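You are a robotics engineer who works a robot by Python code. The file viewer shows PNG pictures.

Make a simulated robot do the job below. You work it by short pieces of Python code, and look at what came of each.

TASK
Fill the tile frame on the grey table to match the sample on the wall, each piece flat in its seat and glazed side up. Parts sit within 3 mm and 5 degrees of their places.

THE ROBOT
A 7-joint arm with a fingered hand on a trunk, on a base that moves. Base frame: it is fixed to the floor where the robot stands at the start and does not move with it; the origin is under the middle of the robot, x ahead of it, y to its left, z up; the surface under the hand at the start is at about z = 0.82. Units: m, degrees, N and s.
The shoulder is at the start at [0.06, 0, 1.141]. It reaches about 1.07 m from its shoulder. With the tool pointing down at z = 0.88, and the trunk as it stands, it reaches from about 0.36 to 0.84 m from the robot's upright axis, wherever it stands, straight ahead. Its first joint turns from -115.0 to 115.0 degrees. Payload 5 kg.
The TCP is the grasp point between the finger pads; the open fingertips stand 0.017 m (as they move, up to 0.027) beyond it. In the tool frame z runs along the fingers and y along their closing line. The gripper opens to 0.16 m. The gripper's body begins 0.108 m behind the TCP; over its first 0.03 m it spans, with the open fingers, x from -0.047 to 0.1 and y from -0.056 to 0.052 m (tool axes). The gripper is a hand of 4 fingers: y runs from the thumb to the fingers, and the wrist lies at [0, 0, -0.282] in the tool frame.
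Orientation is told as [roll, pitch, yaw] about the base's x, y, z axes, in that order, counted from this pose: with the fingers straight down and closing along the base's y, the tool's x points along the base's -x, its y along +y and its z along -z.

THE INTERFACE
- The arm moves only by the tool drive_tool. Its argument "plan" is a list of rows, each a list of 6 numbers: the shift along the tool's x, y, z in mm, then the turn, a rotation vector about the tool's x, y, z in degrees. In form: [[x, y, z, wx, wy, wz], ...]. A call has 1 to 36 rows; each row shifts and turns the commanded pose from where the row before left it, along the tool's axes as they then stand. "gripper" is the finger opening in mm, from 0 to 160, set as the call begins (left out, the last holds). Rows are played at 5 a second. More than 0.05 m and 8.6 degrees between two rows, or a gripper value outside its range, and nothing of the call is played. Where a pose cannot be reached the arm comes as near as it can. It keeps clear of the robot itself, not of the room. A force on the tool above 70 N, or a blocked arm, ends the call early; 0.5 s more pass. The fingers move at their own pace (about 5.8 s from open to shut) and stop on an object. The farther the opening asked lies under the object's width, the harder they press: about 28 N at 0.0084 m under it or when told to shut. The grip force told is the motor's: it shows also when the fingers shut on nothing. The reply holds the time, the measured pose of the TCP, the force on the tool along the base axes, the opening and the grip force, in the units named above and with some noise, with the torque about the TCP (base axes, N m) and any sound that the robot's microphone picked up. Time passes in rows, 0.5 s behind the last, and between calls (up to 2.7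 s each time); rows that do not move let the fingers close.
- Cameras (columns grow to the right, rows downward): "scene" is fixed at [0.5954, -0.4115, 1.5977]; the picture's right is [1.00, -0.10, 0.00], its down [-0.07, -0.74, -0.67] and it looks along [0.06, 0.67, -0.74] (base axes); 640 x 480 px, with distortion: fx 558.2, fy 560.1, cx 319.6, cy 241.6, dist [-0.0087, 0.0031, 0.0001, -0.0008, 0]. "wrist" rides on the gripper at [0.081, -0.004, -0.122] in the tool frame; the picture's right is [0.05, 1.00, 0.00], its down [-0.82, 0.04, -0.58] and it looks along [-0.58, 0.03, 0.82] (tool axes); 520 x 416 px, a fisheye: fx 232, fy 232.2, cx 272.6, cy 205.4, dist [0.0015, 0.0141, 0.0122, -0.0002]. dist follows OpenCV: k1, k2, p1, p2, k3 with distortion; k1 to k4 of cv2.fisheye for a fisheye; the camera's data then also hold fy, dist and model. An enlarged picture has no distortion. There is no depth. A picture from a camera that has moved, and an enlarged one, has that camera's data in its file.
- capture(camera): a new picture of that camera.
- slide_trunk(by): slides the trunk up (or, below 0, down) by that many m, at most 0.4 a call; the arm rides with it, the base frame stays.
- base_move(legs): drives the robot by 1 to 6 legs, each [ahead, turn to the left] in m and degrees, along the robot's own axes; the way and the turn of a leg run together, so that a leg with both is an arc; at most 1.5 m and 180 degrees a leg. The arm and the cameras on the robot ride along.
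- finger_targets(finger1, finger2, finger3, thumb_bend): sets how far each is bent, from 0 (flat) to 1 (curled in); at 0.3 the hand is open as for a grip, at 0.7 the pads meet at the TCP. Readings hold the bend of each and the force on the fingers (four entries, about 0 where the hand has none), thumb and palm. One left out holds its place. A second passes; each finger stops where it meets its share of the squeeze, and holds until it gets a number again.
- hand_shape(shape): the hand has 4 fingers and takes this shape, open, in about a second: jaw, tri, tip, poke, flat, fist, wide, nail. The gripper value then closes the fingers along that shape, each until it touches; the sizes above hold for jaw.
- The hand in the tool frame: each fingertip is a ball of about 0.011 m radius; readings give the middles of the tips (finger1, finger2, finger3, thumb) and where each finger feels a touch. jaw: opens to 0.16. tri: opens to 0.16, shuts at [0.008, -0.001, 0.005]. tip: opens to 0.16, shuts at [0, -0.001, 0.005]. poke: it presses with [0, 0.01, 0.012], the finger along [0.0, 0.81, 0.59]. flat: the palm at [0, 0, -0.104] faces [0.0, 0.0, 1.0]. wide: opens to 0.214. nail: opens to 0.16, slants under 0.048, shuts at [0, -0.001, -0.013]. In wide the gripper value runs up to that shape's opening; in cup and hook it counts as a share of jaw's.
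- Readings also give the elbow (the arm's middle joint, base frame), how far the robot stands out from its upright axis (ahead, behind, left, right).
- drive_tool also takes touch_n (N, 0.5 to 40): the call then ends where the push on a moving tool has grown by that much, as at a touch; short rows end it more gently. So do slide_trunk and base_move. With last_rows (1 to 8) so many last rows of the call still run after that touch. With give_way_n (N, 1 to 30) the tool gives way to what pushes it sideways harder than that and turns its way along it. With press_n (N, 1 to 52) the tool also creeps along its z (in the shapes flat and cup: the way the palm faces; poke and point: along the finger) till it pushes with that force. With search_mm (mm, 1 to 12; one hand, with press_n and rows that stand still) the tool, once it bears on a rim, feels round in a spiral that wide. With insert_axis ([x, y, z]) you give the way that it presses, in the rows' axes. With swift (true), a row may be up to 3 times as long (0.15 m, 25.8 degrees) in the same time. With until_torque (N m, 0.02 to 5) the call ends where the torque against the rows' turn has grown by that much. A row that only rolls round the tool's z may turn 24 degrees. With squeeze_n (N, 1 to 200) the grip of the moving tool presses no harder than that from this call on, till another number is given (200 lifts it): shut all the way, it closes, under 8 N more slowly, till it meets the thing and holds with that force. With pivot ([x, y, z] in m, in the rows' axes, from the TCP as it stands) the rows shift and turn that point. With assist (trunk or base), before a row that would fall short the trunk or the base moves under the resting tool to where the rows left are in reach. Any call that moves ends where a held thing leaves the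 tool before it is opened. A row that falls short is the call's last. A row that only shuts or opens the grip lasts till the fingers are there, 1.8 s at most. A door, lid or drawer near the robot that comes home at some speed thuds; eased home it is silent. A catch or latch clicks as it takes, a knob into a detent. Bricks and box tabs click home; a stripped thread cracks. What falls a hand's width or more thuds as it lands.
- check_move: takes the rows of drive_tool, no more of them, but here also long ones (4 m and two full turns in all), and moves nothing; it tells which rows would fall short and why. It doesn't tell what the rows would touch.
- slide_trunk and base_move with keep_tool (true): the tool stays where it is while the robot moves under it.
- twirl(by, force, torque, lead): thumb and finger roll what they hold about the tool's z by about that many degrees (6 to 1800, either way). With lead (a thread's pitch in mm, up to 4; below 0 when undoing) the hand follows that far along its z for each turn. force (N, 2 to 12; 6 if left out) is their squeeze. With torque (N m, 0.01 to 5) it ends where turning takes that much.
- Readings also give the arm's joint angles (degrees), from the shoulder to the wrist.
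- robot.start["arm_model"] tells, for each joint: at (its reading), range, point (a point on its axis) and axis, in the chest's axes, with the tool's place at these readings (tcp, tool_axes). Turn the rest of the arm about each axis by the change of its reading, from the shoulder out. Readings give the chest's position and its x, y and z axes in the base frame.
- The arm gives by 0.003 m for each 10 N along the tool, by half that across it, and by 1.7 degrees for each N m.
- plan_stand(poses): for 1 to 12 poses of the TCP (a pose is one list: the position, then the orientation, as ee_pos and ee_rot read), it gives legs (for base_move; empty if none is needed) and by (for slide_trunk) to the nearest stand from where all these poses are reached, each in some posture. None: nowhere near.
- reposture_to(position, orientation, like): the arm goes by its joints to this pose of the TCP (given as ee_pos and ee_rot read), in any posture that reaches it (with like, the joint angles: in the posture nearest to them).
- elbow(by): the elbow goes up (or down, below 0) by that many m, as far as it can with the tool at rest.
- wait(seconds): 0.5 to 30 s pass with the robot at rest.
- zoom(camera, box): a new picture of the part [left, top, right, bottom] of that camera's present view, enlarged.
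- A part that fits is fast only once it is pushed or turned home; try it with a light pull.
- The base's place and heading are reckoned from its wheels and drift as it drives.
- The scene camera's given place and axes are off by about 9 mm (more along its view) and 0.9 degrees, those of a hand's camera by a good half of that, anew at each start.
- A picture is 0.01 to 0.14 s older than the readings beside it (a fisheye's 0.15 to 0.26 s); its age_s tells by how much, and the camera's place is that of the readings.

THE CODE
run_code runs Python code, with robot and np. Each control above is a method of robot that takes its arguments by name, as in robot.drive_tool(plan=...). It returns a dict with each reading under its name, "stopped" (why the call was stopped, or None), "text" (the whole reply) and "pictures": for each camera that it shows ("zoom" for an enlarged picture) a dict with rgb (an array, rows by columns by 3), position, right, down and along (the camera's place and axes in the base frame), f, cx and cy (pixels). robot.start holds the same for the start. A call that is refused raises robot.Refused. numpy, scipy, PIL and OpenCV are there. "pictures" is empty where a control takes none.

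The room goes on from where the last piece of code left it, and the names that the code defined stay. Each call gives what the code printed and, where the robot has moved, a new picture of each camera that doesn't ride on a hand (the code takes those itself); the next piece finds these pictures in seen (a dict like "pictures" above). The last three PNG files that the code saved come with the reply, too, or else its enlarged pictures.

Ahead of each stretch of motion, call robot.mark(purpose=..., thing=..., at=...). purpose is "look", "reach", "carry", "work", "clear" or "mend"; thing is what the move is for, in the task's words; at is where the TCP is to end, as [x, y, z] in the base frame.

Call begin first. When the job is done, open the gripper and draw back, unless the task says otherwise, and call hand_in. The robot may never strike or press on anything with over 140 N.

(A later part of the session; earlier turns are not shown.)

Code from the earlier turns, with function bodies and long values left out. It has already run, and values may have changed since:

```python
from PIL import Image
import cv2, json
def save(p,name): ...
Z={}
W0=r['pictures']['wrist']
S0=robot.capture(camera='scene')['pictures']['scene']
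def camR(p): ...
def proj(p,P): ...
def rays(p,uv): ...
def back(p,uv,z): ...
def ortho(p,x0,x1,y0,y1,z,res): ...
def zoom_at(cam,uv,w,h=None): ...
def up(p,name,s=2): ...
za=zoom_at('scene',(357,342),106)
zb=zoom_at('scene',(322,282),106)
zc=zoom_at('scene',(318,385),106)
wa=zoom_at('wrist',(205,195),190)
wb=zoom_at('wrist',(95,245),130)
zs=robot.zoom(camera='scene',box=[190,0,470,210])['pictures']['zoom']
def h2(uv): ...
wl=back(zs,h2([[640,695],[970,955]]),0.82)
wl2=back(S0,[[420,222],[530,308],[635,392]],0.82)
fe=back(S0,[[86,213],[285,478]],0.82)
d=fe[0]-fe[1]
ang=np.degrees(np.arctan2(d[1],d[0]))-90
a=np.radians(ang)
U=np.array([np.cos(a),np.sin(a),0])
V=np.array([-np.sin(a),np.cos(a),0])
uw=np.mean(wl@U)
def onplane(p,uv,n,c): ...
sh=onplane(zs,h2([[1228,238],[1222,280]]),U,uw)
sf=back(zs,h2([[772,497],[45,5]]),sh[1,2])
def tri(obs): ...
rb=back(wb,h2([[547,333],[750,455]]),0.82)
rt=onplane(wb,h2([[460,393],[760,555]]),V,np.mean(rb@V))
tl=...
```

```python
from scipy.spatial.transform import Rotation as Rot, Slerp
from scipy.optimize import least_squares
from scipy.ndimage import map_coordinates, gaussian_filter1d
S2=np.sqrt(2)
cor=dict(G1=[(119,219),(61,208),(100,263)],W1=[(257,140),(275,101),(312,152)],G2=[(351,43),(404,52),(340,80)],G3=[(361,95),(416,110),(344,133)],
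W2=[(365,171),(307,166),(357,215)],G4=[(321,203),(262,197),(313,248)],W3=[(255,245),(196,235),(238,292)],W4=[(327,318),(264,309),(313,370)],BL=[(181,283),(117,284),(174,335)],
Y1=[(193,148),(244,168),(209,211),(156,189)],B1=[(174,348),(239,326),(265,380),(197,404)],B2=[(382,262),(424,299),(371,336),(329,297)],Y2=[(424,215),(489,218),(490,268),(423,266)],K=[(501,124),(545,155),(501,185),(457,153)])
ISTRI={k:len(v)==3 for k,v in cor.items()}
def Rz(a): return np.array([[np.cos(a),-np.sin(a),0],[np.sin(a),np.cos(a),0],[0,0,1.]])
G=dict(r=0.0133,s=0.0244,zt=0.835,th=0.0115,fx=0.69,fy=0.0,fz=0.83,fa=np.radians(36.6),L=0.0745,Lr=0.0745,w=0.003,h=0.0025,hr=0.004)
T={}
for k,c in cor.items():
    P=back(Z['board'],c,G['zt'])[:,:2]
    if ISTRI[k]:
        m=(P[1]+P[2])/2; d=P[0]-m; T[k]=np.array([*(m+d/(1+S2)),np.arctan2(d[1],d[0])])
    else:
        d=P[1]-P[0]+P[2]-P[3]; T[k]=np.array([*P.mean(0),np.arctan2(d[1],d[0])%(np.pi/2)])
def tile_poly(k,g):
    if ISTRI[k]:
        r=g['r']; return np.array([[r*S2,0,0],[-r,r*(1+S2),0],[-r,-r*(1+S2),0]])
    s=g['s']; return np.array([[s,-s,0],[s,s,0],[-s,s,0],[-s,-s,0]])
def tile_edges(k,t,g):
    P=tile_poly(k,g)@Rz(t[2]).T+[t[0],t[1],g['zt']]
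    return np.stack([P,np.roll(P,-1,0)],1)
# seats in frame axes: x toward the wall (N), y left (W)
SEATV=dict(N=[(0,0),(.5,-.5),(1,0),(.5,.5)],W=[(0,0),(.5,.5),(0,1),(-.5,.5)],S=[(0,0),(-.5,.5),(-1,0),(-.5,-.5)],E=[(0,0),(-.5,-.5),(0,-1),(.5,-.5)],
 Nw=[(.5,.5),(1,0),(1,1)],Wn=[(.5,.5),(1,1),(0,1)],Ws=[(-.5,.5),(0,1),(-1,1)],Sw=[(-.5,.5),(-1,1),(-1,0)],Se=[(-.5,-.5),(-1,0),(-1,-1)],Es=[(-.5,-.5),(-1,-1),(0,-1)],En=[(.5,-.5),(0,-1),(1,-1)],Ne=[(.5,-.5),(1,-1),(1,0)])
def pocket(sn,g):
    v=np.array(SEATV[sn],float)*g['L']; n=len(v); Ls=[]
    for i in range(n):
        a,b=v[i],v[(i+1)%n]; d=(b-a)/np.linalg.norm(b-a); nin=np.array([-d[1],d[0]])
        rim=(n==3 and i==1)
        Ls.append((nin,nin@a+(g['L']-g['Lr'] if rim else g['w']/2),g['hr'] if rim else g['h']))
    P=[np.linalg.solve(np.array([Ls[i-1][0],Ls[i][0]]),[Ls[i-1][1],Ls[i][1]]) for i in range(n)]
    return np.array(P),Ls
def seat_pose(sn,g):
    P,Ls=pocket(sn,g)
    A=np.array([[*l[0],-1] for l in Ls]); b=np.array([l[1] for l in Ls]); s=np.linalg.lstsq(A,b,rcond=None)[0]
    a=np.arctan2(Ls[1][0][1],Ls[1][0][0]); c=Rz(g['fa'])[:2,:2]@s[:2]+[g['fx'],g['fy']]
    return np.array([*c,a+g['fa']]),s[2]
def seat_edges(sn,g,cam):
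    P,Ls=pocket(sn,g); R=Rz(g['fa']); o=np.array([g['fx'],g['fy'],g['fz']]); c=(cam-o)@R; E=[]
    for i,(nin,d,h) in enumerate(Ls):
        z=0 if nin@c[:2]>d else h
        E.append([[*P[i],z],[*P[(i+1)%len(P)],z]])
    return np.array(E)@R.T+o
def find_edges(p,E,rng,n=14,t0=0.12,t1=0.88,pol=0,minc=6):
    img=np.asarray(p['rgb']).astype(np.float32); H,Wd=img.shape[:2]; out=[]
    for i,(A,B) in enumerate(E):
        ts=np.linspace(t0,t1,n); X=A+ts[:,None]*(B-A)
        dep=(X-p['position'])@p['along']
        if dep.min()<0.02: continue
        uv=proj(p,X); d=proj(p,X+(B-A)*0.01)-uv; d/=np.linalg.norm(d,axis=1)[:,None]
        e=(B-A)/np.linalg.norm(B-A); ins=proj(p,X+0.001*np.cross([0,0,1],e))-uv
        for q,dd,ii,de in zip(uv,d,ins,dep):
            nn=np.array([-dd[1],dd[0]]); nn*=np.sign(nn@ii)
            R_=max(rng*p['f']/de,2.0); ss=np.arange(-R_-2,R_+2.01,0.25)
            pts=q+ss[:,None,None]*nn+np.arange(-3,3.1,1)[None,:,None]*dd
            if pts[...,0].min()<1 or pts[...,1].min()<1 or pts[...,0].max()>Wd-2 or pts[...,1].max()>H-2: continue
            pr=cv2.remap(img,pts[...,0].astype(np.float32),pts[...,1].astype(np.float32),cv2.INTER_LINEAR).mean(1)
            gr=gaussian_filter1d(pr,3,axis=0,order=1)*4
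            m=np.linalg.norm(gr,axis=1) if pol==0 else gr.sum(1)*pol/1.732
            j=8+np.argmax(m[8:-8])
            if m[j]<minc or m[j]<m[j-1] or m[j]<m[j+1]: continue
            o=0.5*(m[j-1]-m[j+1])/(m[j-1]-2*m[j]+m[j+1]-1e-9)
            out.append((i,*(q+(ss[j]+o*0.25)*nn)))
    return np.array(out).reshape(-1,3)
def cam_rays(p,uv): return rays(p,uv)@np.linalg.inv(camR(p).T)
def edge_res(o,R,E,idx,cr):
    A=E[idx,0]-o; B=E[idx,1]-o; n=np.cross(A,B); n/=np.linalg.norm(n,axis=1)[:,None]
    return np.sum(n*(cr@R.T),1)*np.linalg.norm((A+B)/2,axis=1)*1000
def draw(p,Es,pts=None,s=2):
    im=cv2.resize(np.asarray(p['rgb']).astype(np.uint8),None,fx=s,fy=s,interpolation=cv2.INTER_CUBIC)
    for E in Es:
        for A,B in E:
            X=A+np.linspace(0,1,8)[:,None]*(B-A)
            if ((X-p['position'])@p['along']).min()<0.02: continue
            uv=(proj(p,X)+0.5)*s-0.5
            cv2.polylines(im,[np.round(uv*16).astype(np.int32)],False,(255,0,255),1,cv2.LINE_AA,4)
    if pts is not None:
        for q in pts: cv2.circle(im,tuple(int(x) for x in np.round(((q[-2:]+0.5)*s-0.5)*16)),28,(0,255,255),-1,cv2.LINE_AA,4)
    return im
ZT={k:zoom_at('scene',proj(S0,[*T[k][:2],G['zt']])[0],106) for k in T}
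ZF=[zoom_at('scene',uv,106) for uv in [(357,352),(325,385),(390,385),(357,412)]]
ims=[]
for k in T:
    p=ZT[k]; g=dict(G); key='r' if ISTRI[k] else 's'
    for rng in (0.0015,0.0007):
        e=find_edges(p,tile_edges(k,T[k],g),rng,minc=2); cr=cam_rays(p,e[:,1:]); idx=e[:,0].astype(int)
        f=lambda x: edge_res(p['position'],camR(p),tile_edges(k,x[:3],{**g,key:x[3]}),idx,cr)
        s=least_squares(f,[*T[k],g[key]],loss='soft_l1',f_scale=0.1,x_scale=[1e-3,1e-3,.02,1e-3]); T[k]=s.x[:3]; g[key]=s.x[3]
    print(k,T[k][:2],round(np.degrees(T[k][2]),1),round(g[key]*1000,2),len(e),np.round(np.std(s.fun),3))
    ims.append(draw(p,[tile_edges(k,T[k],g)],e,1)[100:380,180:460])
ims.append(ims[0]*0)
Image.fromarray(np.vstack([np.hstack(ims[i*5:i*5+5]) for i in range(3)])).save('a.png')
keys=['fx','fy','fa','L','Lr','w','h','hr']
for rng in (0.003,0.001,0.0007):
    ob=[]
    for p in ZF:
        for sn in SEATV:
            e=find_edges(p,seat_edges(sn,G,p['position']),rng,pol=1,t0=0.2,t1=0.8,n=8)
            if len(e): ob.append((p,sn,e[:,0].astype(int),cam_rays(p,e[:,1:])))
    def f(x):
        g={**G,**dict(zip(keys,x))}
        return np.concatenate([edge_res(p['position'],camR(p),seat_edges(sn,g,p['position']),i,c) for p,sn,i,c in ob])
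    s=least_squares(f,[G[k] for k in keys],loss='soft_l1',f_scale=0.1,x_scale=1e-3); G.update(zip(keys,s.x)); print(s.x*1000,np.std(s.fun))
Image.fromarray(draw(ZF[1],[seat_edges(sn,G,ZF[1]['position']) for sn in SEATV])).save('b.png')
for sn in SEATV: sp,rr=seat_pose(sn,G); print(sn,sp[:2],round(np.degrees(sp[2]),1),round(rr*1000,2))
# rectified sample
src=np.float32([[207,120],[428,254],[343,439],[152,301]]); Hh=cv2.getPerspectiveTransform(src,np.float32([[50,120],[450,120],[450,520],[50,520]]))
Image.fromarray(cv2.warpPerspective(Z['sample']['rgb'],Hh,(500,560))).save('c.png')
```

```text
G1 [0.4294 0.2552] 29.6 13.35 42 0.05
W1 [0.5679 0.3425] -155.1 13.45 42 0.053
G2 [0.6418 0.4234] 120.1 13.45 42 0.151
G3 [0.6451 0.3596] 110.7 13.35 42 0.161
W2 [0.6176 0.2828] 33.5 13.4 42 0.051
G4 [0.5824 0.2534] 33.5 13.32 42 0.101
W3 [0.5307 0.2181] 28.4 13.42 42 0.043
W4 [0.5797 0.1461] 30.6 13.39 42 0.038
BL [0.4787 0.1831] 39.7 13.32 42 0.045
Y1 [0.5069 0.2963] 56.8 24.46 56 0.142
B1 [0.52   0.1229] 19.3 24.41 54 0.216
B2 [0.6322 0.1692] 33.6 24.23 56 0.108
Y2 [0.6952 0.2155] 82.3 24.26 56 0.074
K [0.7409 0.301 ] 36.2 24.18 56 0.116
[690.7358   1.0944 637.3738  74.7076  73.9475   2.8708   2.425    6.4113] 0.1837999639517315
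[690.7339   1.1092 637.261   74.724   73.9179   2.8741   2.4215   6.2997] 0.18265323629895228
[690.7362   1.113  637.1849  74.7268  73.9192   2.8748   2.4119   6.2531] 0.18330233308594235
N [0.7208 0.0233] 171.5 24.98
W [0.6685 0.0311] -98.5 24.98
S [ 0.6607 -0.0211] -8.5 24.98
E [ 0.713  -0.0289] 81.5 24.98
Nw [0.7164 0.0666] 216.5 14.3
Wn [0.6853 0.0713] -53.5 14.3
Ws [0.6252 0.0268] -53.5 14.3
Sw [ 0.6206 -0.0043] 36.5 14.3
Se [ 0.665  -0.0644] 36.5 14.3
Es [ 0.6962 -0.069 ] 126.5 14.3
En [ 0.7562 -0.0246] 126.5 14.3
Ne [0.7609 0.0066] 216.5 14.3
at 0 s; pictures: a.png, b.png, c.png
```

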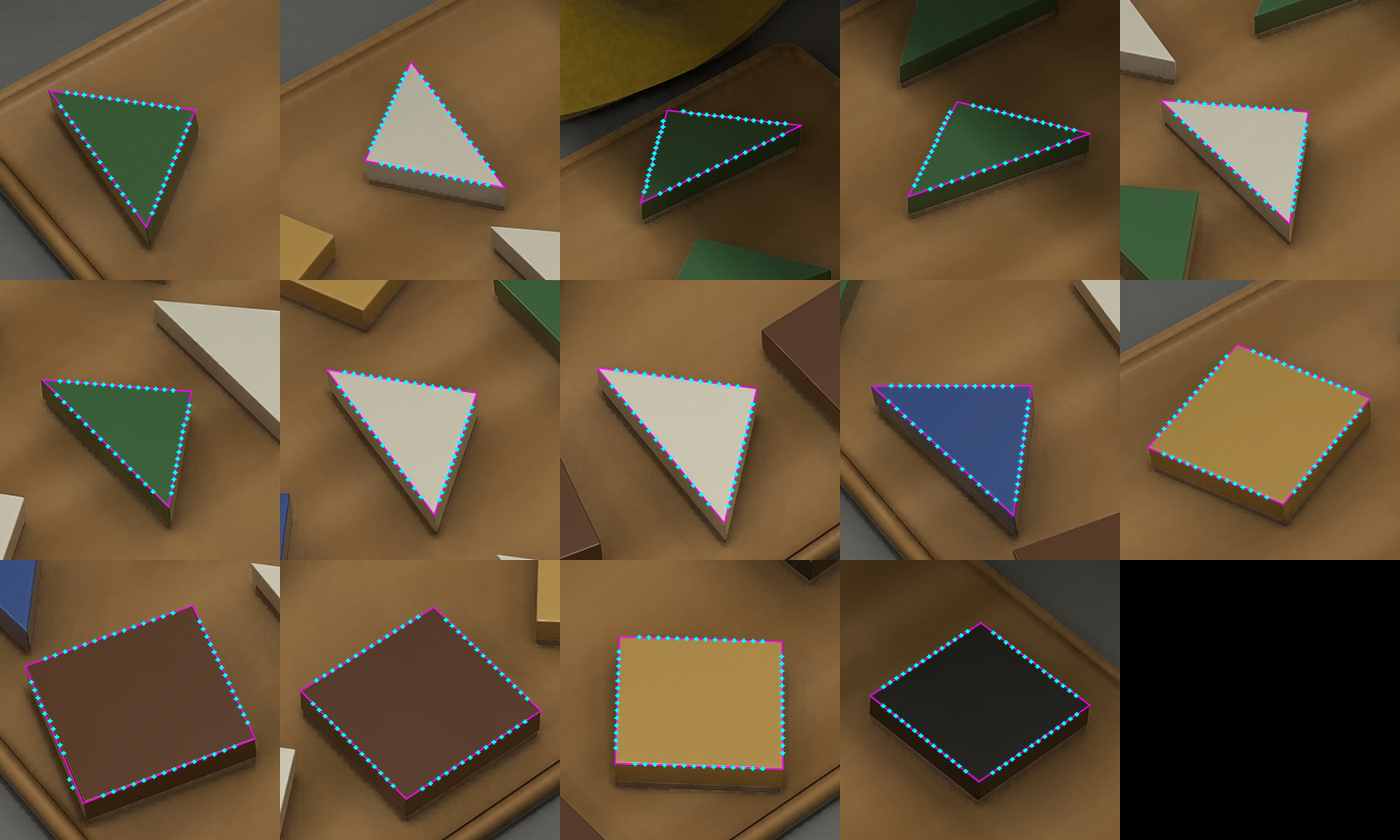

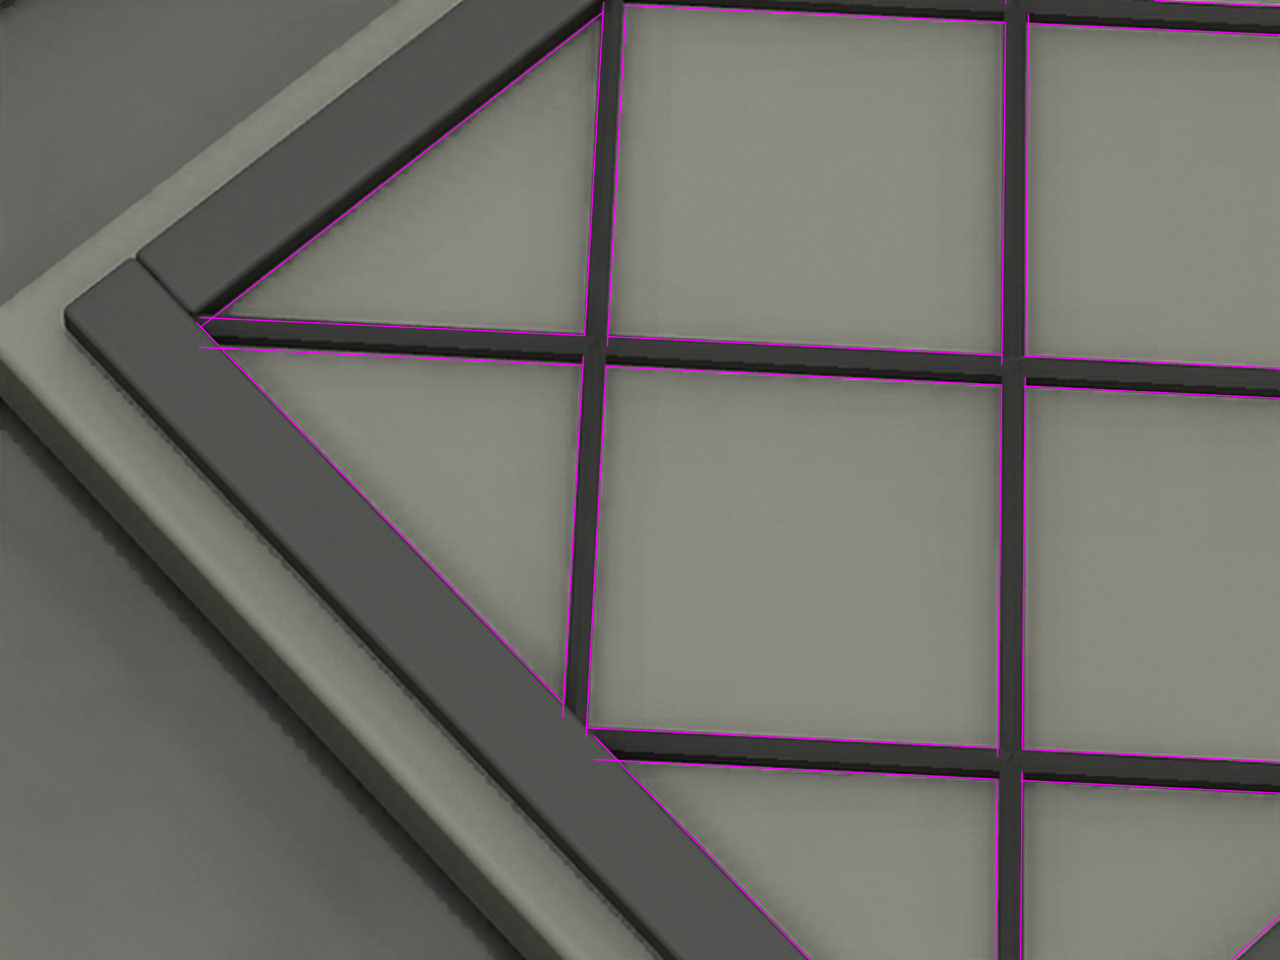

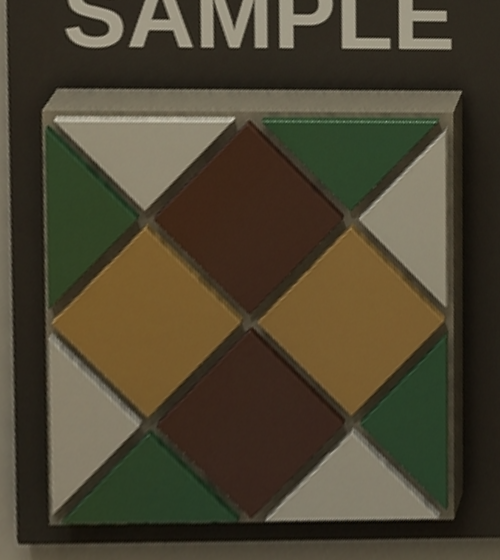

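```python
for i in range(4):
    r=robot.capture(camera='wrist'); p=r['pictures']['wrist']; print({k:v for k,v in r.items() if k in('t','ee_pos','ee_rot')},p['position'],p['along'],p['right'])
print(r.keys()); print(r['text'])
R0=np.diag([-1.,1,-1])
def R_of(rot): return Rot.from_euler('xyz',rot,degrees=True).as_matrix()@R0
def rot_of(R): return Rot.from_matrix(R@R0.T).as_euler('xyz',degrees=True)
def Ryaw(psi): return R_of([0,0,psi])
AM=robot.start['arm_model']
def fk(q,chest=(0,0,1.14)):
    M=np.eye(4); pts=[]
    for i in range(7):
        a=np.array(AM['axis'][i]); a/=np.linalg.norm(a); p=np.array(AM['point'][i]); pts.append((M@[*p,1])[:3])
        R=Rot.from_rotvec(a*np.radians(q[i]-AM['at'][i])).as_matrix(); H=np.eye(4); H[:3,:3]=R; H[:3,3]=p-R@p; M=M@H
    return (M@[*AM['tcp'],1])[:3]+chest, M[:3,:3]@np.array(AM['tool_axes']).T, np.array(pts)+chest
def pdist(q,P):
    d=[];ins=True
    for i in range(len(P)):
        a,b=P[i],P[(i+1)%len(P)]; t=np.clip((q-a)@(b-a)/((b-a)@(b-a)),0,1); d.append(np.linalg.norm(q-a-t*(b-a)))
        if (b-a)[0]*(q-a)[1]-(b-a)[1]*(q-a)[0]<0: ins=False
    return -min(d) if ins else min(d)
def grasp_local(k,opt=0,d=0.0345):
    # centre (tile axes), direction of pinch line (deg), gap between the balls' surfaces
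    if ISTRI[k]:
        sg=1 if k[0]=='W' else -1; r=G['r']; C=np.array([-r,sg*r*(1+S2)]); b=-C/np.linalg.norm(C); h=np.radians(22.5)
        return C+b*(d*np.cos(h)-0.011*np.sin(h)), sg*22.5, 2*(d*np.sin(h)+0.011*np.cos(h))-0.022
    return np.zeros(2),90*opt,2*G['s']
for k in T:
    if k in('K','BL'): continue
    for opt in ([0] if ISTRI[k] else [0,1]):
        c,a,wd=grasp_local(k,opt); c=Rz(T[k][2])[:2,:2]@c+T[k][:2]; a=np.radians(a)+T[k][2]; e=np.array([np.cos(a),np.sin(a)])
        res=[]
        for sg in(1,-1):
            q=c+sg*e*(wd/2+0.011+0.005)
            dd=sorted((round((pdist(q,tile_edges(j,T[j],G)[:,0,:2])-0.011)*1000,1),j) for j in T if j!=k); res.append([(float(a_),b_) for a_,b_ in dd[:2]])
        print(k,opt,c,'psi',round((np.degrees(a)-90+135)%180-135,1),round(wd*1000,1),res)
```

```text
{} [0.2815 0.4024 1.2417] [ 0.5768  0.029  -0.8163] [-0.0522  0.9987 -0.0015]
{} [0.2815 0.4024 1.2417] [ 0.5768  0.029  -0.8163] [-0.0522  0.9987 -0.0015]
{} [0.2815 0.4024 1.2417] [ 0.5768  0.029  -0.8163] [-0.0522  0.9987 -0.0015]
{} [0.2815 0.4024 1.2417] [ 0.5768  0.029  -0.8163] [-0.0522  0.9987 -0.0015]
dict_keys(['stopped', 'text', 'taken', 'pictures'])
taken
G1 0 [0.4303 0.2482] psi -82.9 24.7 [[(28.5, 'Y1'), (35.8, 'W3')], [(53.5, 'BL'), (72.8, 'Y1')]]
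W1 0 [0.5731 0.3377] psi -42.6 24.7 [[(7.9, 'Y1'), (26.9, 'W2')], [(23.4, 'G3'), (35.8, 'G2')]]
G2 0 [0.6489 0.4243] psi 7.6 24.7 [[(64.6, 'G3'), (97.9, 'W1')], [(12.2, 'G3'), (75.1, 'W1')]]
G3 0 [0.6521 0.3593] psi -1.8 24.7 [[(12.2, 'G2'), (71.9, 'W1')], [(30.9, 'W2'), (48.0, 'W1')]]
W2 0 [0.6117 0.2867] psi -34.0 24.7 [[(15.7, 'G3'), (24.2, 'W1')], [(-12.0, 'G4'), (44.8, 'W1')]]
G4 0 [0.5838 0.2464] psi -79.0 24.7 [[(-2.3, 'W2'), (44.9, 'B2')], [(5.4, 'W3'), (35.9, 'Y1')]]
W3 0 [0.5252 0.2226] psi -39.1 24.7 [[(13.4, 'G4'), (23.1, 'Y1')], [(4.2, 'BL'), (42.2, 'B1')]]
W4 0 [0.5741 0.1504] psi -36.9 24.7 [[(-3.2, 'B2'), (35.2, 'G4')], [(1.2, 'B1'), (49.3, 'W3')]]
Y1 0 [0.5069 0.2963] psi -33.2 48.8 [[(11.3, 'W1'), (51.4, 'G4')], [(18.3, 'W3'), (28.1, 'G1')]]
Y1 1 [0.5069 0.2963] psi -123.2 48.8 [[(49.4, 'G1'), (68.4, 'W1')], [(2.0, 'G4'), (32.3, 'W3')]]
B1 0 [0.52   0.1229] psi -70.7 48.8 [[(-0.7, 'W4'), (42.0, 'W3')], [(30.0, 'BL'), (78.6, 'W4')]]
B1 1 [0.52   0.1229] psi 19.3 48.8 [[(5.6, 'BL'), (24.6, 'W3')], [(46.9, 'W4'), (67.8, 'BL')]]
B2 0 [0.6322 0.1692] psi -56.4 48.8 [[(-7.4, 'Y2'), (59.6, 'W2')], [(-6.3, 'W4'), (46.6, 'B1')]]
B2 1 [0.6322 0.1692] psi 33.6 48.8 [[(15.4, 'G4'), (37.0, 'W2')], [(49.5, 'Y2'), (50.8, 'W4')]]
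Y2 0 [0.6952 0.2155] psi -7.7 48.8 [[(23.9, 'K'), (62.5, 'W2')], [(16.1, 'B2'), (84.9, 'W4')]]
Y2 1 [0.6952 0.2155] psi -97.7 48.8 [[(13.1, 'B2'), (30.5, 'W2')], [(45.8, 'K'), (73.0, 'B2')]]
at 0 s; pictures: none, as the robot has not moved
```

```python
c=onplane(zs,h2([[418,270],[428,530]]),U,uw); print('corner',c,c@V)
print('left wall foot',back(S0,[[150,390]],0.0)@V, back(S0,[[150,390]],0.0)@U)
Rt0=np.array(AM['tool_axes']).T
def orth(R): u,_,v=np.linalg.svd(R); return u@v
RM=orth(Rt0.T@camR(W0)); PM=np.array([0.081,-0.004,-0.122]); print(RM)
ST=dict(robot.start); LOG=[]
def cur(): return np.array(ST['ee_pos'],float),R_of(ST['ee_rot'])
def upd(r,show=True):
    ST.update(r); LOG.append({k:v for k,v in r.items() if k!='pictures'})
    if show: print({k:(np.asarray(r[k]).tolist() if r[k] is not None else None) for k in('t','stopped','ee_pos','ee_rot','wrist_force','opening','finger_force','finger forces','joint angles') if k in r})
    return r
def rows_of(poses,start=None):
    p,R=start or cur(); rows=[]
    for p2,R2 in poses:
        rows.append([*((R.T@(p2-p))*1000),*Rot.from_matrix(R.T@R2).as_rotvec(degrees=True)]); p,R=p2,R2
    return [[float(x) for x in r] for r in rows]
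def bez(C,t):
    C=[np.array(c,float) for c in C]
    while len(C)>1: C=[(1-t)*a+t*b for a,b in zip(C[:-1],C[1:])]
    return C[0]
def curve(ctrl,R1,start=None,step=0.035,dang=7.5,nmin=2,r0=0.0,r1=1.0):
    p0,Ra=start or cur(); C=[p0]+list(ctrl); ts=np.linspace(0,1,200); P=np.array([bez(C,t) for t in ts])
    sl=np.r_[0,np.cumsum(np.linalg.norm(np.diff(P,axis=0),axis=1))]+ts*1e-9; rv=Rot.from_matrix(Ra.T@R1).as_rotvec()
    for n in range(nmin,37):
        x=np.arange(1,n+1)/n; e=0.4*x+0.6*(0.5-0.5*np.cos(np.pi*x))
        poses=[(bez(C,np.interp(a*sl[-1],sl,ts)),Ra@Rot.from_rotvec(rv*np.clip((a-r0)/(r1-r0),0,1)).as_matrix()) for a in e]
        rw=np.array(rows_of(poses,(p0,Ra)))
        if np.linalg.norm(rw[:,:3],axis=1).max()<=step*1000 and np.linalg.norm(rw[:,3:],axis=1).max()<=dang: break
    return poses
def shelf_d(P):
    q=np.array([P@U,P@V,P[2]]); lo=np.array([0.704,-0.22,1.168]); hi=np.array([0.9,0.3,1.5]); return np.linalg.norm(q-np.clip(q,lo,hi))
def shelf_clear(poses): return min(shelf_d(p+R@[0,0,-0.282]) for p,R in poses)
def drive(poses,show=True,**kw): return upd(robot.drive_tool(plan=rows_of(poses),**kw),show)
ps=curve([[0.49,0.305,0.99]],Ryaw(-33.2)); print(len(ps),shelf_clear(ps)); print(robot.check_move(plan=rows_of(ps))['text'])
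```

```text
corner [[0.619  0.6889 0.9719]
 [0.6168 0.6922 0.8235]] [0.231  0.2349]
left wall foot [0.3023] [0.3795]
[[ 0.0522 -0.8151 -0.577 ]
 [ 0.9986  0.0435  0.0289]
 [ 0.0016 -0.5777  0.8163]]
8 0.12708998504009728
every row is in reach
fingertips at the last pose, as now bent (base frame): [[0.514, 0.397, 0.982], [0.539, 0.381, 0.982], [0.564, 0.365, 0.982], [0.439, 0.229, 0.985]]
at 0 s; pictures: scene
```

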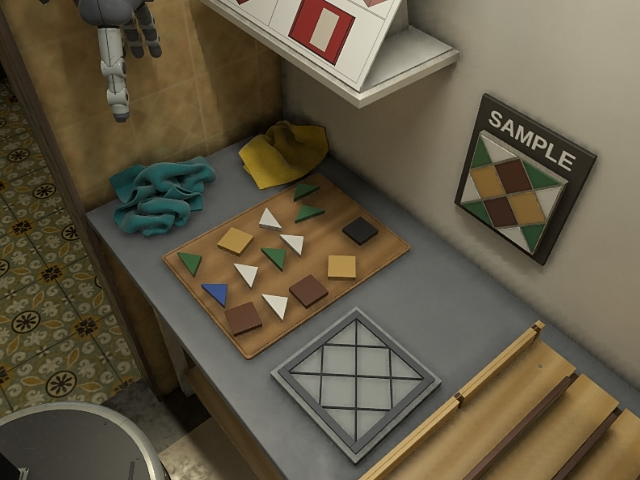

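```python
VIEWS=[]
def wz(uv,w):
    u=np.clip(uv[0],w/2,520-w/2); v=np.clip(uv[1],w/2,416-w/2); return zoom_at('wrist',(u,v),w,w)
def tool_from_pic(p):
    R=orth(camR(p)@RM.T); return p['position']-R@PM,R
VIEWS.append(dict(name='start',full=W0,pics=[wz(uv,90) for uv in [(195,165),(200,220),(250,225)]],tiles=[k for k in T if k not in('B1','W4','BL','B2')],seats=[]))
robot.mark(purpose='reach',thing='yellow square tile',at=[0.507,0.296,0.843])
r=drive(curve([[0.49,0.305,0.97]],Ryaw(-33.2)))
r=upd(robot.hand_shape(shape='tip')); print(r['text'])
w=robot.capture(camera='wrist')['pictures']['wrist']; up(w,'a.png'); print(tool_from_pic(w)[0],rot_of(tool_from_pic(w)[1]))
```

```text
{'t': 2.4, 'stopped': None, 'ee_pos': [0.4905, 0.3058, 0.9686], 'ee_rot': [-0.2, 0.0, -33.1], 'wrist_force': [-0.6, -0.2, 0.2], 'opening': 0.1599, 'finger_force': 0.0, 'finger forces': [0.1, 0.0, 0.0, 0.0, 0.0, 0.1], 'joint angles': [-23.3, 26.2, 14.8, 104.5, -24.2, 59.1, -30.8]}
{'t': 3.2, 'stopped': None, 'ee_pos': [0.4904, 0.3059, 0.9686], 'ee_rot': [-0.2, 0.1, -32.9], 'wrist_force': [-0.3, 0.3, -0.2], 'opening': 0.1599, 'finger_force': 0.0, 'finger forces': [0.0, 0.0, 0.0, 0.1, 0.1, 0.1], 'joint angles': [-23.4, 26.2, 14.8, 104.5, -24.3, 59.1, -30.8]}
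t: 3.2
ee_pos: [0.4904, 0.3059, 0.9686]
ee_rot: [-0.2, 0.1, -32.9]
wrist_force: [-0.3, 0.3, -0.2]
wrist_torque: [0.02, 0.0, -0.02]
opening: 0.1599
finger_force: 0.0
shape: tip
bend: [0.05, 0.3, 0.05, 0.27]
finger forces: [0.0, 0.0, 0.0, 0.1, 0.1, 0.1]
fingertips: [[0.0301, 0.1193, -0.0099], [-0.0002, 0.0901, 0.006], [-0.0299, 0.1185, -0.0102], [0.0001, -0.0933, 0.004]]
joint angles: [-23.4, 26.2, 14.8, 104.5, -24.3, 59.1, -30.8]
elbow: [0.2454, 0.0919, 1.4709]
trunk travel left (down, up): [-0.75, 0.24]
robot x, y, heading: [0.0015, 0.0028, 0.1]
stands out: [0.598, 0.302, 0.44, 0.345]
chest position: [-0.0002, -0.0003, 1.1399]
chest axes: [[1.0, 0.0, 0.0], [0.0, 1.0, -0.0001], [0.0, 0.0001, 1.0]]
[0.4907 0.3041 0.9687] [ -0.1659  -0.0177 -32.9734]
at 3 s; pictures: scene, a.png
```

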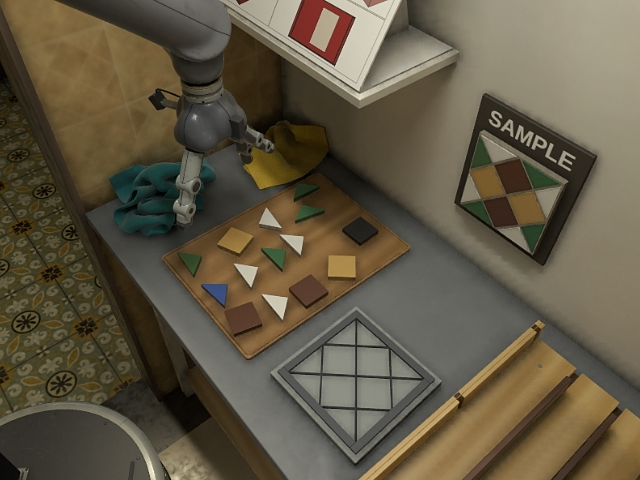

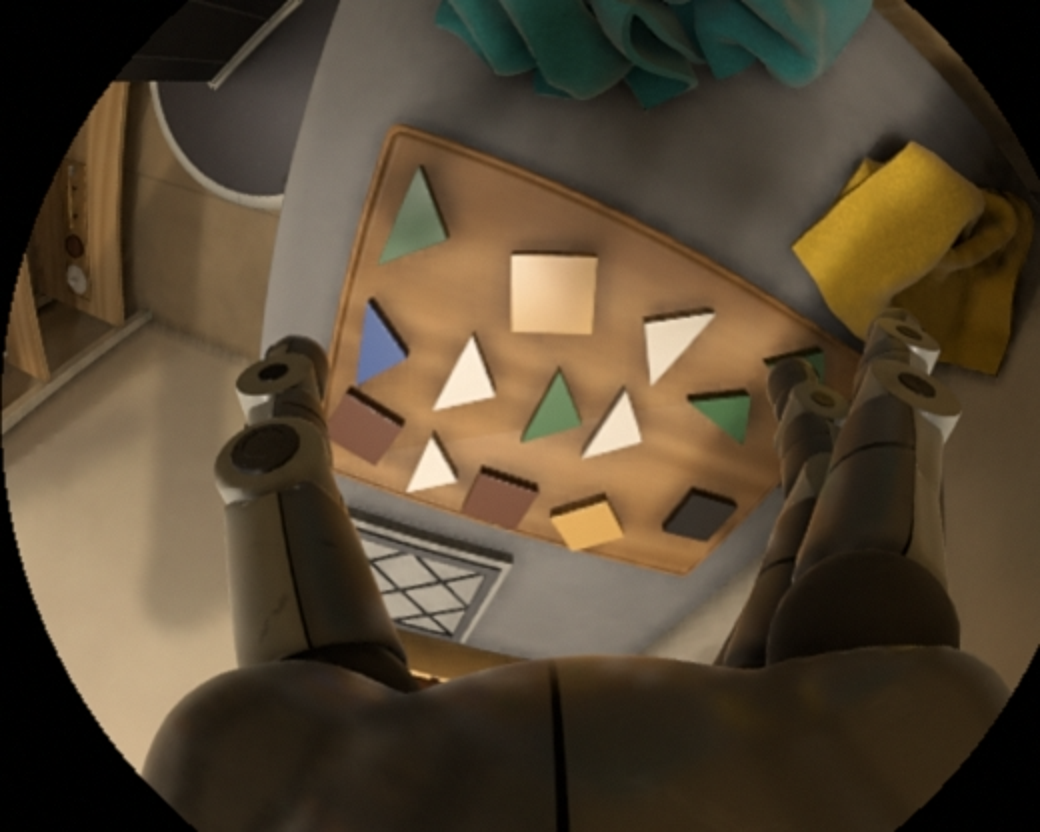

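```python
for i in range(2):
    w=robot.capture(camera='wrist')['pictures']['wrist']; print(tool_from_pic(w)[0],rot_of(tool_from_pic(w)[1]))
pics=[wz(uv,90) for uv in [(208,110),(277,145),(345,180),(210,190),(293,210),(235,245),(320,255),(218,290)]]
print([tool_from_pic(p)[0] for p in pics[:3]],[p['f'] for p in pics])
VIEWS.append(dict(name='v1',full=w,pics=pics,tiles=[k for k in T if k not in('G2',)],seats=[]))
zh=robot.zoom(camera='scene',box=[60,0,380,240])['pictures']['zoom']
p,R=cur(); tips=np.array(ST['fingertips'])@R.T+p
Image.fromarray(draw(zh,[],proj(zh,np.vstack([tips,p+R@[0,0,-0.282],p+R@PM])))).save('a.png')
Image.fromarray(draw(w,[tile_edges(k,T[k],G) for k in T]+[seat_edges(s,G,w['position']) for s in SEATV],proj(w,tips))).save('b.png')
Image.fromarray(draw(W0,[tile_edges(k,T[k],G) for k in T]+[seat_edges(s,G,w['position']) for s in SEATV])).save('c.png')
print(fk(ST['joint angles'],ST['chest position'])[0])
```

```text
[0.4907 0.3041 0.9687] [ -0.1659  -0.0177 -32.9734]
[0.4907 0.3041 0.9687] [ -0.1659  -0.0177 -32.9734]
[array([0.4907, 0.3041, 0.9687]), array([0.4907, 0.3041, 0.9687]), array([0.4907, 0.3041, 0.9687])] [981.7, 1212.4, 1147.8, 1193.0, 1288.1, 1229.3, 1190.1, 1048.6]
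[0.4903 0.3051 0.9679]
at 3 s; pictures: a.png, b.png, c.png
```

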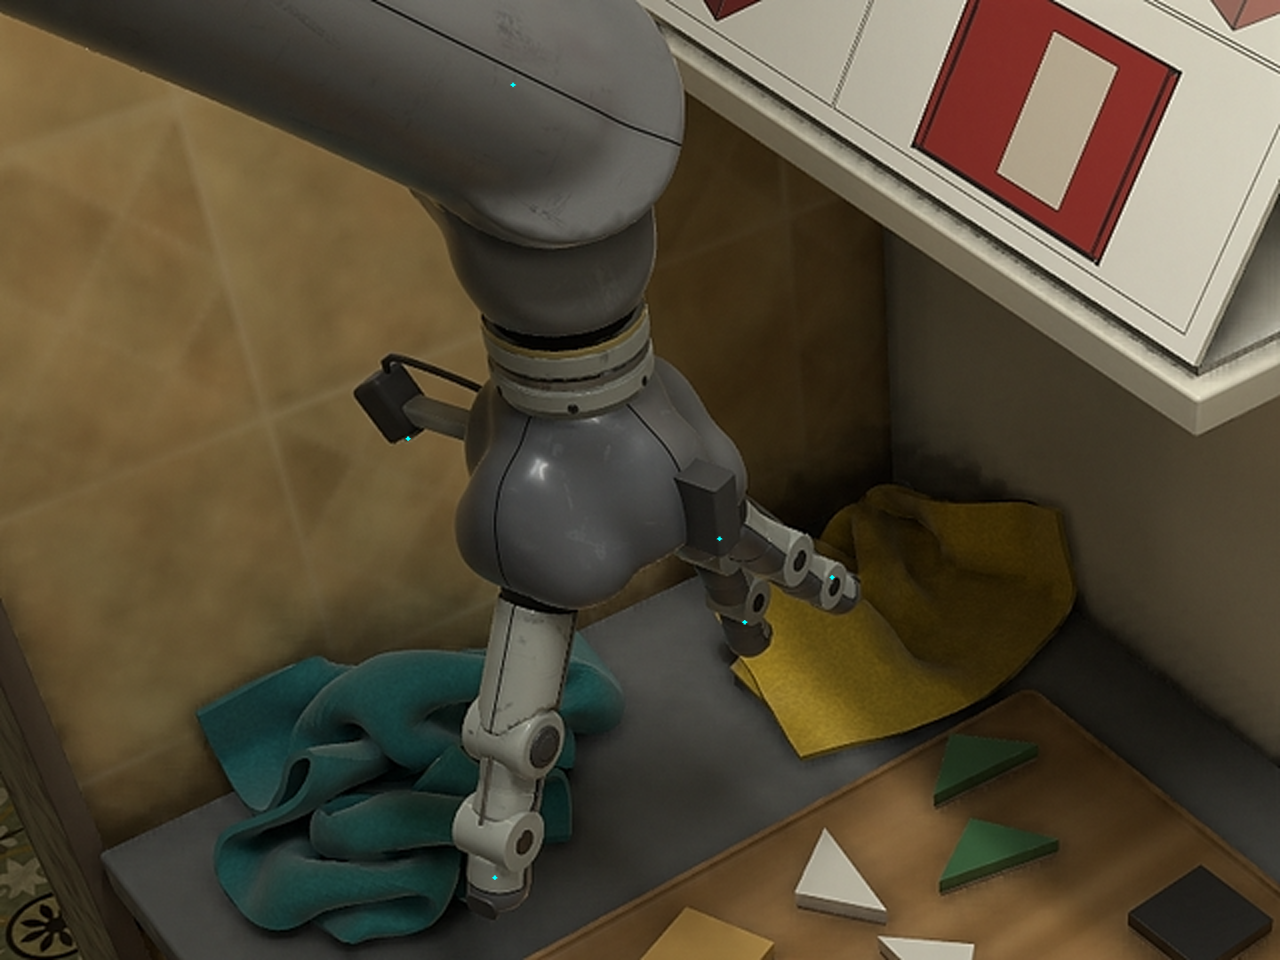

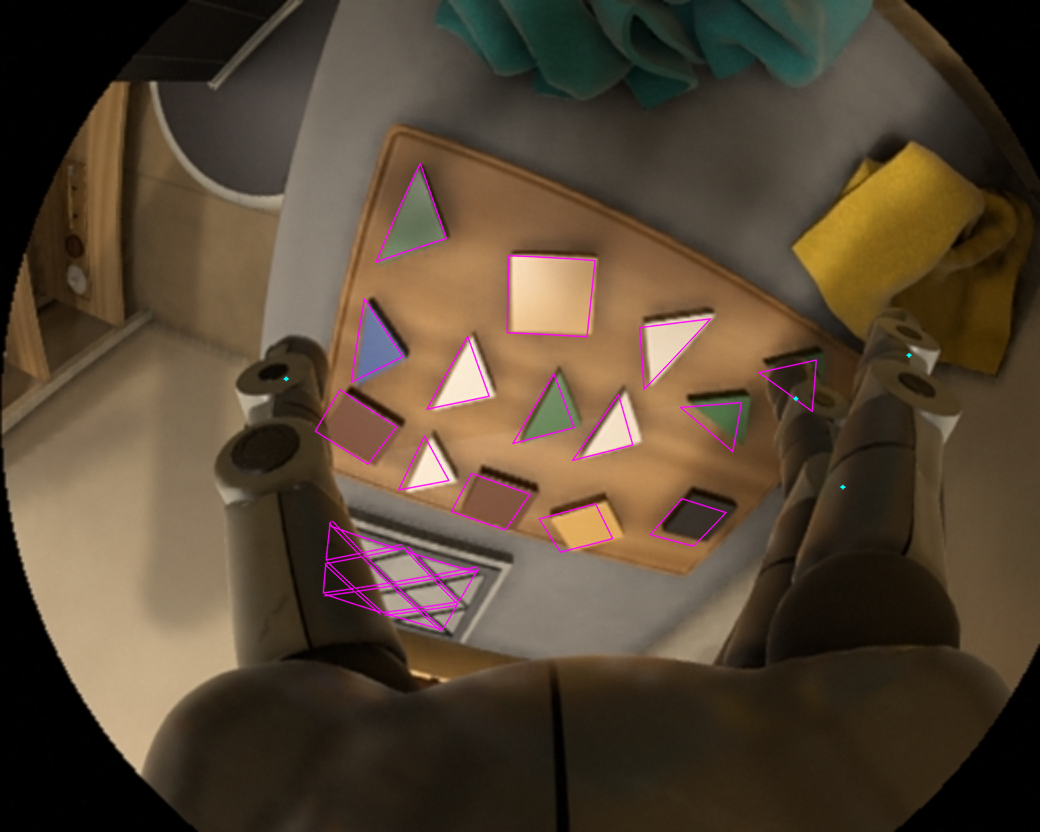

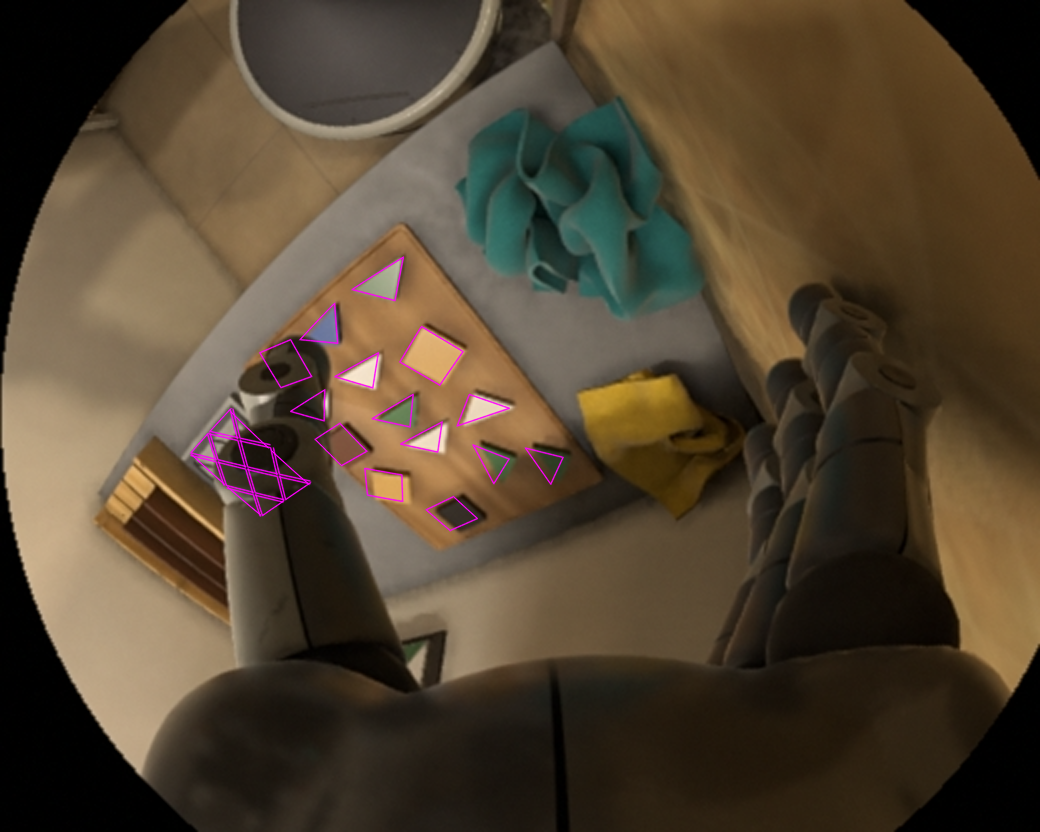

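```python
CAL=dict(scene=np.zeros(6),mount=np.zeros(6))
def rv(v): return cv2.Rodrigues(np.asarray(v,float))[0]
def view_tool(v,d=None):
    d=v['d'] if d is None else d
    return v['tp']+d[:3], rv(d[3:])@v['tR']
def view_cam(v,cal=None,d=None):
    cal=cal or CAL
    if v['name'].startswith('scene'): return S0['position']+cal['scene'][:3], rv(cal['scene'][3:])@RS0
    p,R=view_tool(v,d); m=cal['mount']; return p+R@(PM+m[:3]), R@rv(m[3:])@RM
RS0=orth(camR(S0))
def withcam(p,o,R): return {**p,'position':o,'right':R[:,0],'down':R[:,1],'along':R[:,2]}
def cr_of(p,uv): return rays(withcam(p,np.zeros(3),np.eye(3)),uv)
def linefit(e,tol=0.7,minn=6):
    out=[]
    for i in np.unique(e[:,0]):
        q=e[e[:,0]==i,1:]; n=len(q)
        if n<minn: continue
        best=None
        for a in range(n):
            for b in range(a+3,n):
                d=q[b]-q[a]; d/=np.linalg.norm(d)+1e-9; m=np.abs((q-q[a])@[-d[1],d[0]])<tol
                if best is None or m.sum()>best.sum(): best=m
        if best is None or best.sum()<max(minn,0.55*n): continue
        q=q[best]; c=q.mean(0); d=np.linalg.svd(q-c)[2][0]; s=np.std((q-c)@d)
        out+= [(i,*(c-s*d)),(i,*(c+s*d))]
    return np.array(out).reshape(-1,3)
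def obj_edges(name,o,Tt,g): return seat_edges(name[2:],g,o) if name.startswith('s:') else tile_edges(name,Tt[name],g)
def extract(v,rng=0.0008):
    o,R=view_cam(v); v['obs']=[]
    for p in v['pics']:
        pc=withcam(p,o,R)
        for nm in p.get('only',list(v['tiles'])+['s:'+s for s in v['seats']]):
            se=nm.startswith('s:')
            e=linefit(find_edges(pc,obj_edges(nm,o,T,G),rng,pol=1 if se else 0,minc=4 if se else 2,t0=0.15,t1=0.85))
            if len(e): v['obs'].append((nm,e[:,0].astype(int),cr_of(p,e[:,1:])))
    mg={}
    for nm,i,c in v['obs']: mg.setdefault(nm,[]).append((i,c))
    v['obs']=[(nm,np.concatenate([a for a,b in l]),np.vstack([b for a,b in l])) for nm,l in mg.items()]
def view_res(v,o,R,Tt,g): return np.concatenate([edge_res(o,R,obj_edges(nm,o,Tt,g),i,c) for nm,i,c in v['obs']])
for v in VIEWS: v['tp'],v['tR']=tool_from_pic(v['full']); v['d']=np.zeros(6)
def init_pts(v,p,pts):
    X=[];uv=[]
    for k,l in pts.items():
        P=tile_edges(k,T[k],G)[:,0]; pr=proj(p,P)
        for q in h2(l): X.append(P[np.argmin(np.linalg.norm(pr-q,axis=1))]); uv.append(q)
    s=least_squares(lambda d:(proj(withcam(p,*view_cam(v,None,d)),np.array(X))-uv).ravel(),v['d']); v['d']=s.x; print(s.x,np.std(s.fun))
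init_pts(VIEWS[0],wa,dict(G1=[(573,215),(559,323),(448,292)],Y1=[(635,389),(733,446),(683,523),(585,472)],W3=[(530,447),(519,533),(419,508)],W1=[(755,545),(845,575),(727,617)],W2=[(691,610),(683,679),(595,664)],Y2=[(507,727),(599,735),(599,798),(511,789)]))
init_pts(VIEWS[1],w,dict(Y1=[(511,256),(597,259),(592,334),(511,332)],W3=[(473,337),(495,396),(433,410)],W2=[(623,392),(641,442),(582,458)],W4=[(434,441),(454,479),(406,492)],G1=[(422,167),(446,238),(380,263)],W1=[(645,322),(712,314),(651,383)],Y2=[(553,520),(607,501),(623,535),(572,550)]))
SV=dict(name='scene',pics=[{**ZT[k],'only':[k]} for k in T]+[{**p,'only':['s:'+s for s in SEATV]} for p in ZF],tiles=[],seats=[],d=np.zeros(6))
G['s']=0.0243; G['r']=0.01338
extract(SV,0.0007)
for v in VIEWS: extract(v,0.0015)
GK=['r','s','zt','fx','fy','fz','fa','L','Lr','w','h','hr']
EXTRA=[]
def rob(r,c): return np.sign(r)*c*np.sqrt(np.log1p((r/c)**2))
def BA(views,verbose=True):
    tk=list(T); wv=[v for v in views if not v['name'].startswith('scene')]
    x0=np.concatenate([CAL['scene'],CAL['mount'],[G[k] for k in GK]]+[T[k] for k in tk]+[v['d'] for v in wv]); n0=12+len(GK); n1=n0+3*len(tk)
    def un(x): return dict(scene=x[:6],mount=x[6:12]),{**G,**dict(zip(GK,x[12:n0]))},{k:x[n0+3*i:n0+3*i+3] for i,k in enumerate(tk)},{id(v):x[n1+6*i:n1+6*i+6] for i,v in enumerate(wv)}
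    def f(x):
        cal,g,Tt,ds=un(x); out=[]
        for v in views: out.append(rob(view_res(v,*view_cam(v,cal,ds.get(id(v))),Tt,g)/v.get('sig',0.12),1.5))
        out+=[cal['scene']/([0.007]*3+[0.011]*3),cal['mount']/([0.0035]*3+[0.006]*3),[(g['fz']-0.83)/0.01,(g['hr']-0.004)/0.001]]
        out+=[d/([0.0006]*3+[0.0015]*3) for d in ds.values()]+[e(cal,g) for e in EXTRA]
        return np.concatenate(out)
    s=least_squares(f,x0,x_scale='jac',max_nfev=25); cal,g,Tt,ds=un(s.x); CAL.update(cal); G.update(g); T.update(Tt)
    sd=np.sqrt(np.diag(np.linalg.pinv(s.jac.T@s.jac)))
    for v in wv: v['d']=ds[id(v)]
    if verbose:
        print('scene',s.x[:6]*1000,'mount',s.x[6:12]*1000,'sd',sd[6:12]*1000); print({k:(round(float(G[k])*1000,2),round(float(e)*1000,2)) for k,e in zip(GK,sd[12:])})
        for v in views: r=view_res(v,*view_cam(v),T,G); print(v['name'],len(r),round(np.median(np.abs(r)),3),np.round(v['d']*1000,2))
VIEWS[0]['sig']=0.2
import time; t=time.time(); BA([SV]+VIEWS)
VIEWS[1]['seats']=['Nw','Wn','N','W']
for v in [SV]+VIEWS: extract(v,0.0007)
BA([SV]+VIEWS); print(time.time()-t)
v=VIEWS[1]; o,R=view_cam(v)
Image.fromarray(np.vstack([np.hstack([draw(withcam(p,o,R),[tile_edges(k,T[k],G) for k in T]+[seat_edges(s,G,o) for s in SEATV],None,1) for p in ps_]) for ps_ in (v['pics'][1:4],v['pics'][5:8])])).save('a.png')
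```

```text
[ 0.008   0.0034 -0.0052 -0.0133  0.0071 -0.0371] 0.6119851034407461
[ 0.0002 -0.0021  0.0014  0.0032  0.0053 -0.0328] 0.782219121953239
scene [  4.829   -6.7946   8.9822  -1.9439 -14.3572  20.5727] mount [-0.061  -0.9394  2.4783  2.4467  3.571   6.1814] sd [1.8022 1.8323 3.1676 1.2688 1.2532 4.5072]
{'r': (13.59, 0.07), 's': (24.68, 0.12), 'zt': (829.86, 3.75), 'fx': (699.03, 2.73), 'fy': (-1.11, 6.36), 'fz': (832.06, 9.97), 'fa': (661.84, 4.53), 'L': (75.51, 1.03), 'Lr': (74.41, 1.02), 'w': (2.91, 0.05), 'h': (2.4, 0.09), 'hr': (5.1, 0.21)}
scene 298 0.019 [0. 0. 0. 0. 0. 0.]
start 108 0.096 [ 0.11  0.07 -0.72  0.6  -0.13 -0.37]
v1 126 0.049 [-0.14 -0.02  0.65 -0.44  0.66 -0.01]
scene [  4.8183  -6.5471   9.1547  -2.0103 -14.3834  20.4709] mount [-0.2591 -1.1733  2.1017  1.8364  3.8186  5.9734] sd [1.799  1.8169 3.0076 1.2354 1.2373 4.5074]
{'r': (13.59, 0.07), 's': (24.68, 0.12), 'zt': (830.23, 3.51), 'fx': (699.54, 2.54), 'fy': (0.99, 2.48), 'fz': (828.66, 3.55), 'fa': (661.74, 4.53), 'L': (75.85, 0.37), 'Lr': (74.75, 0.36), 'w': (2.92, 0.03), 'h': (2.41, 0.08), 'hr': (5.13, 0.2)}
scene 298 0.02 [0. 0. 0. 0. 0. 0.]
start 110 0.093 [ 0.12  0.07 -0.74  0.27 -0.28 -0.59]
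v1 138 0.046 [-0.15 -0.02  0.68 -0.03  0.6   0.23]
11.077106714248657
at 3 s; pictures: a.png
```

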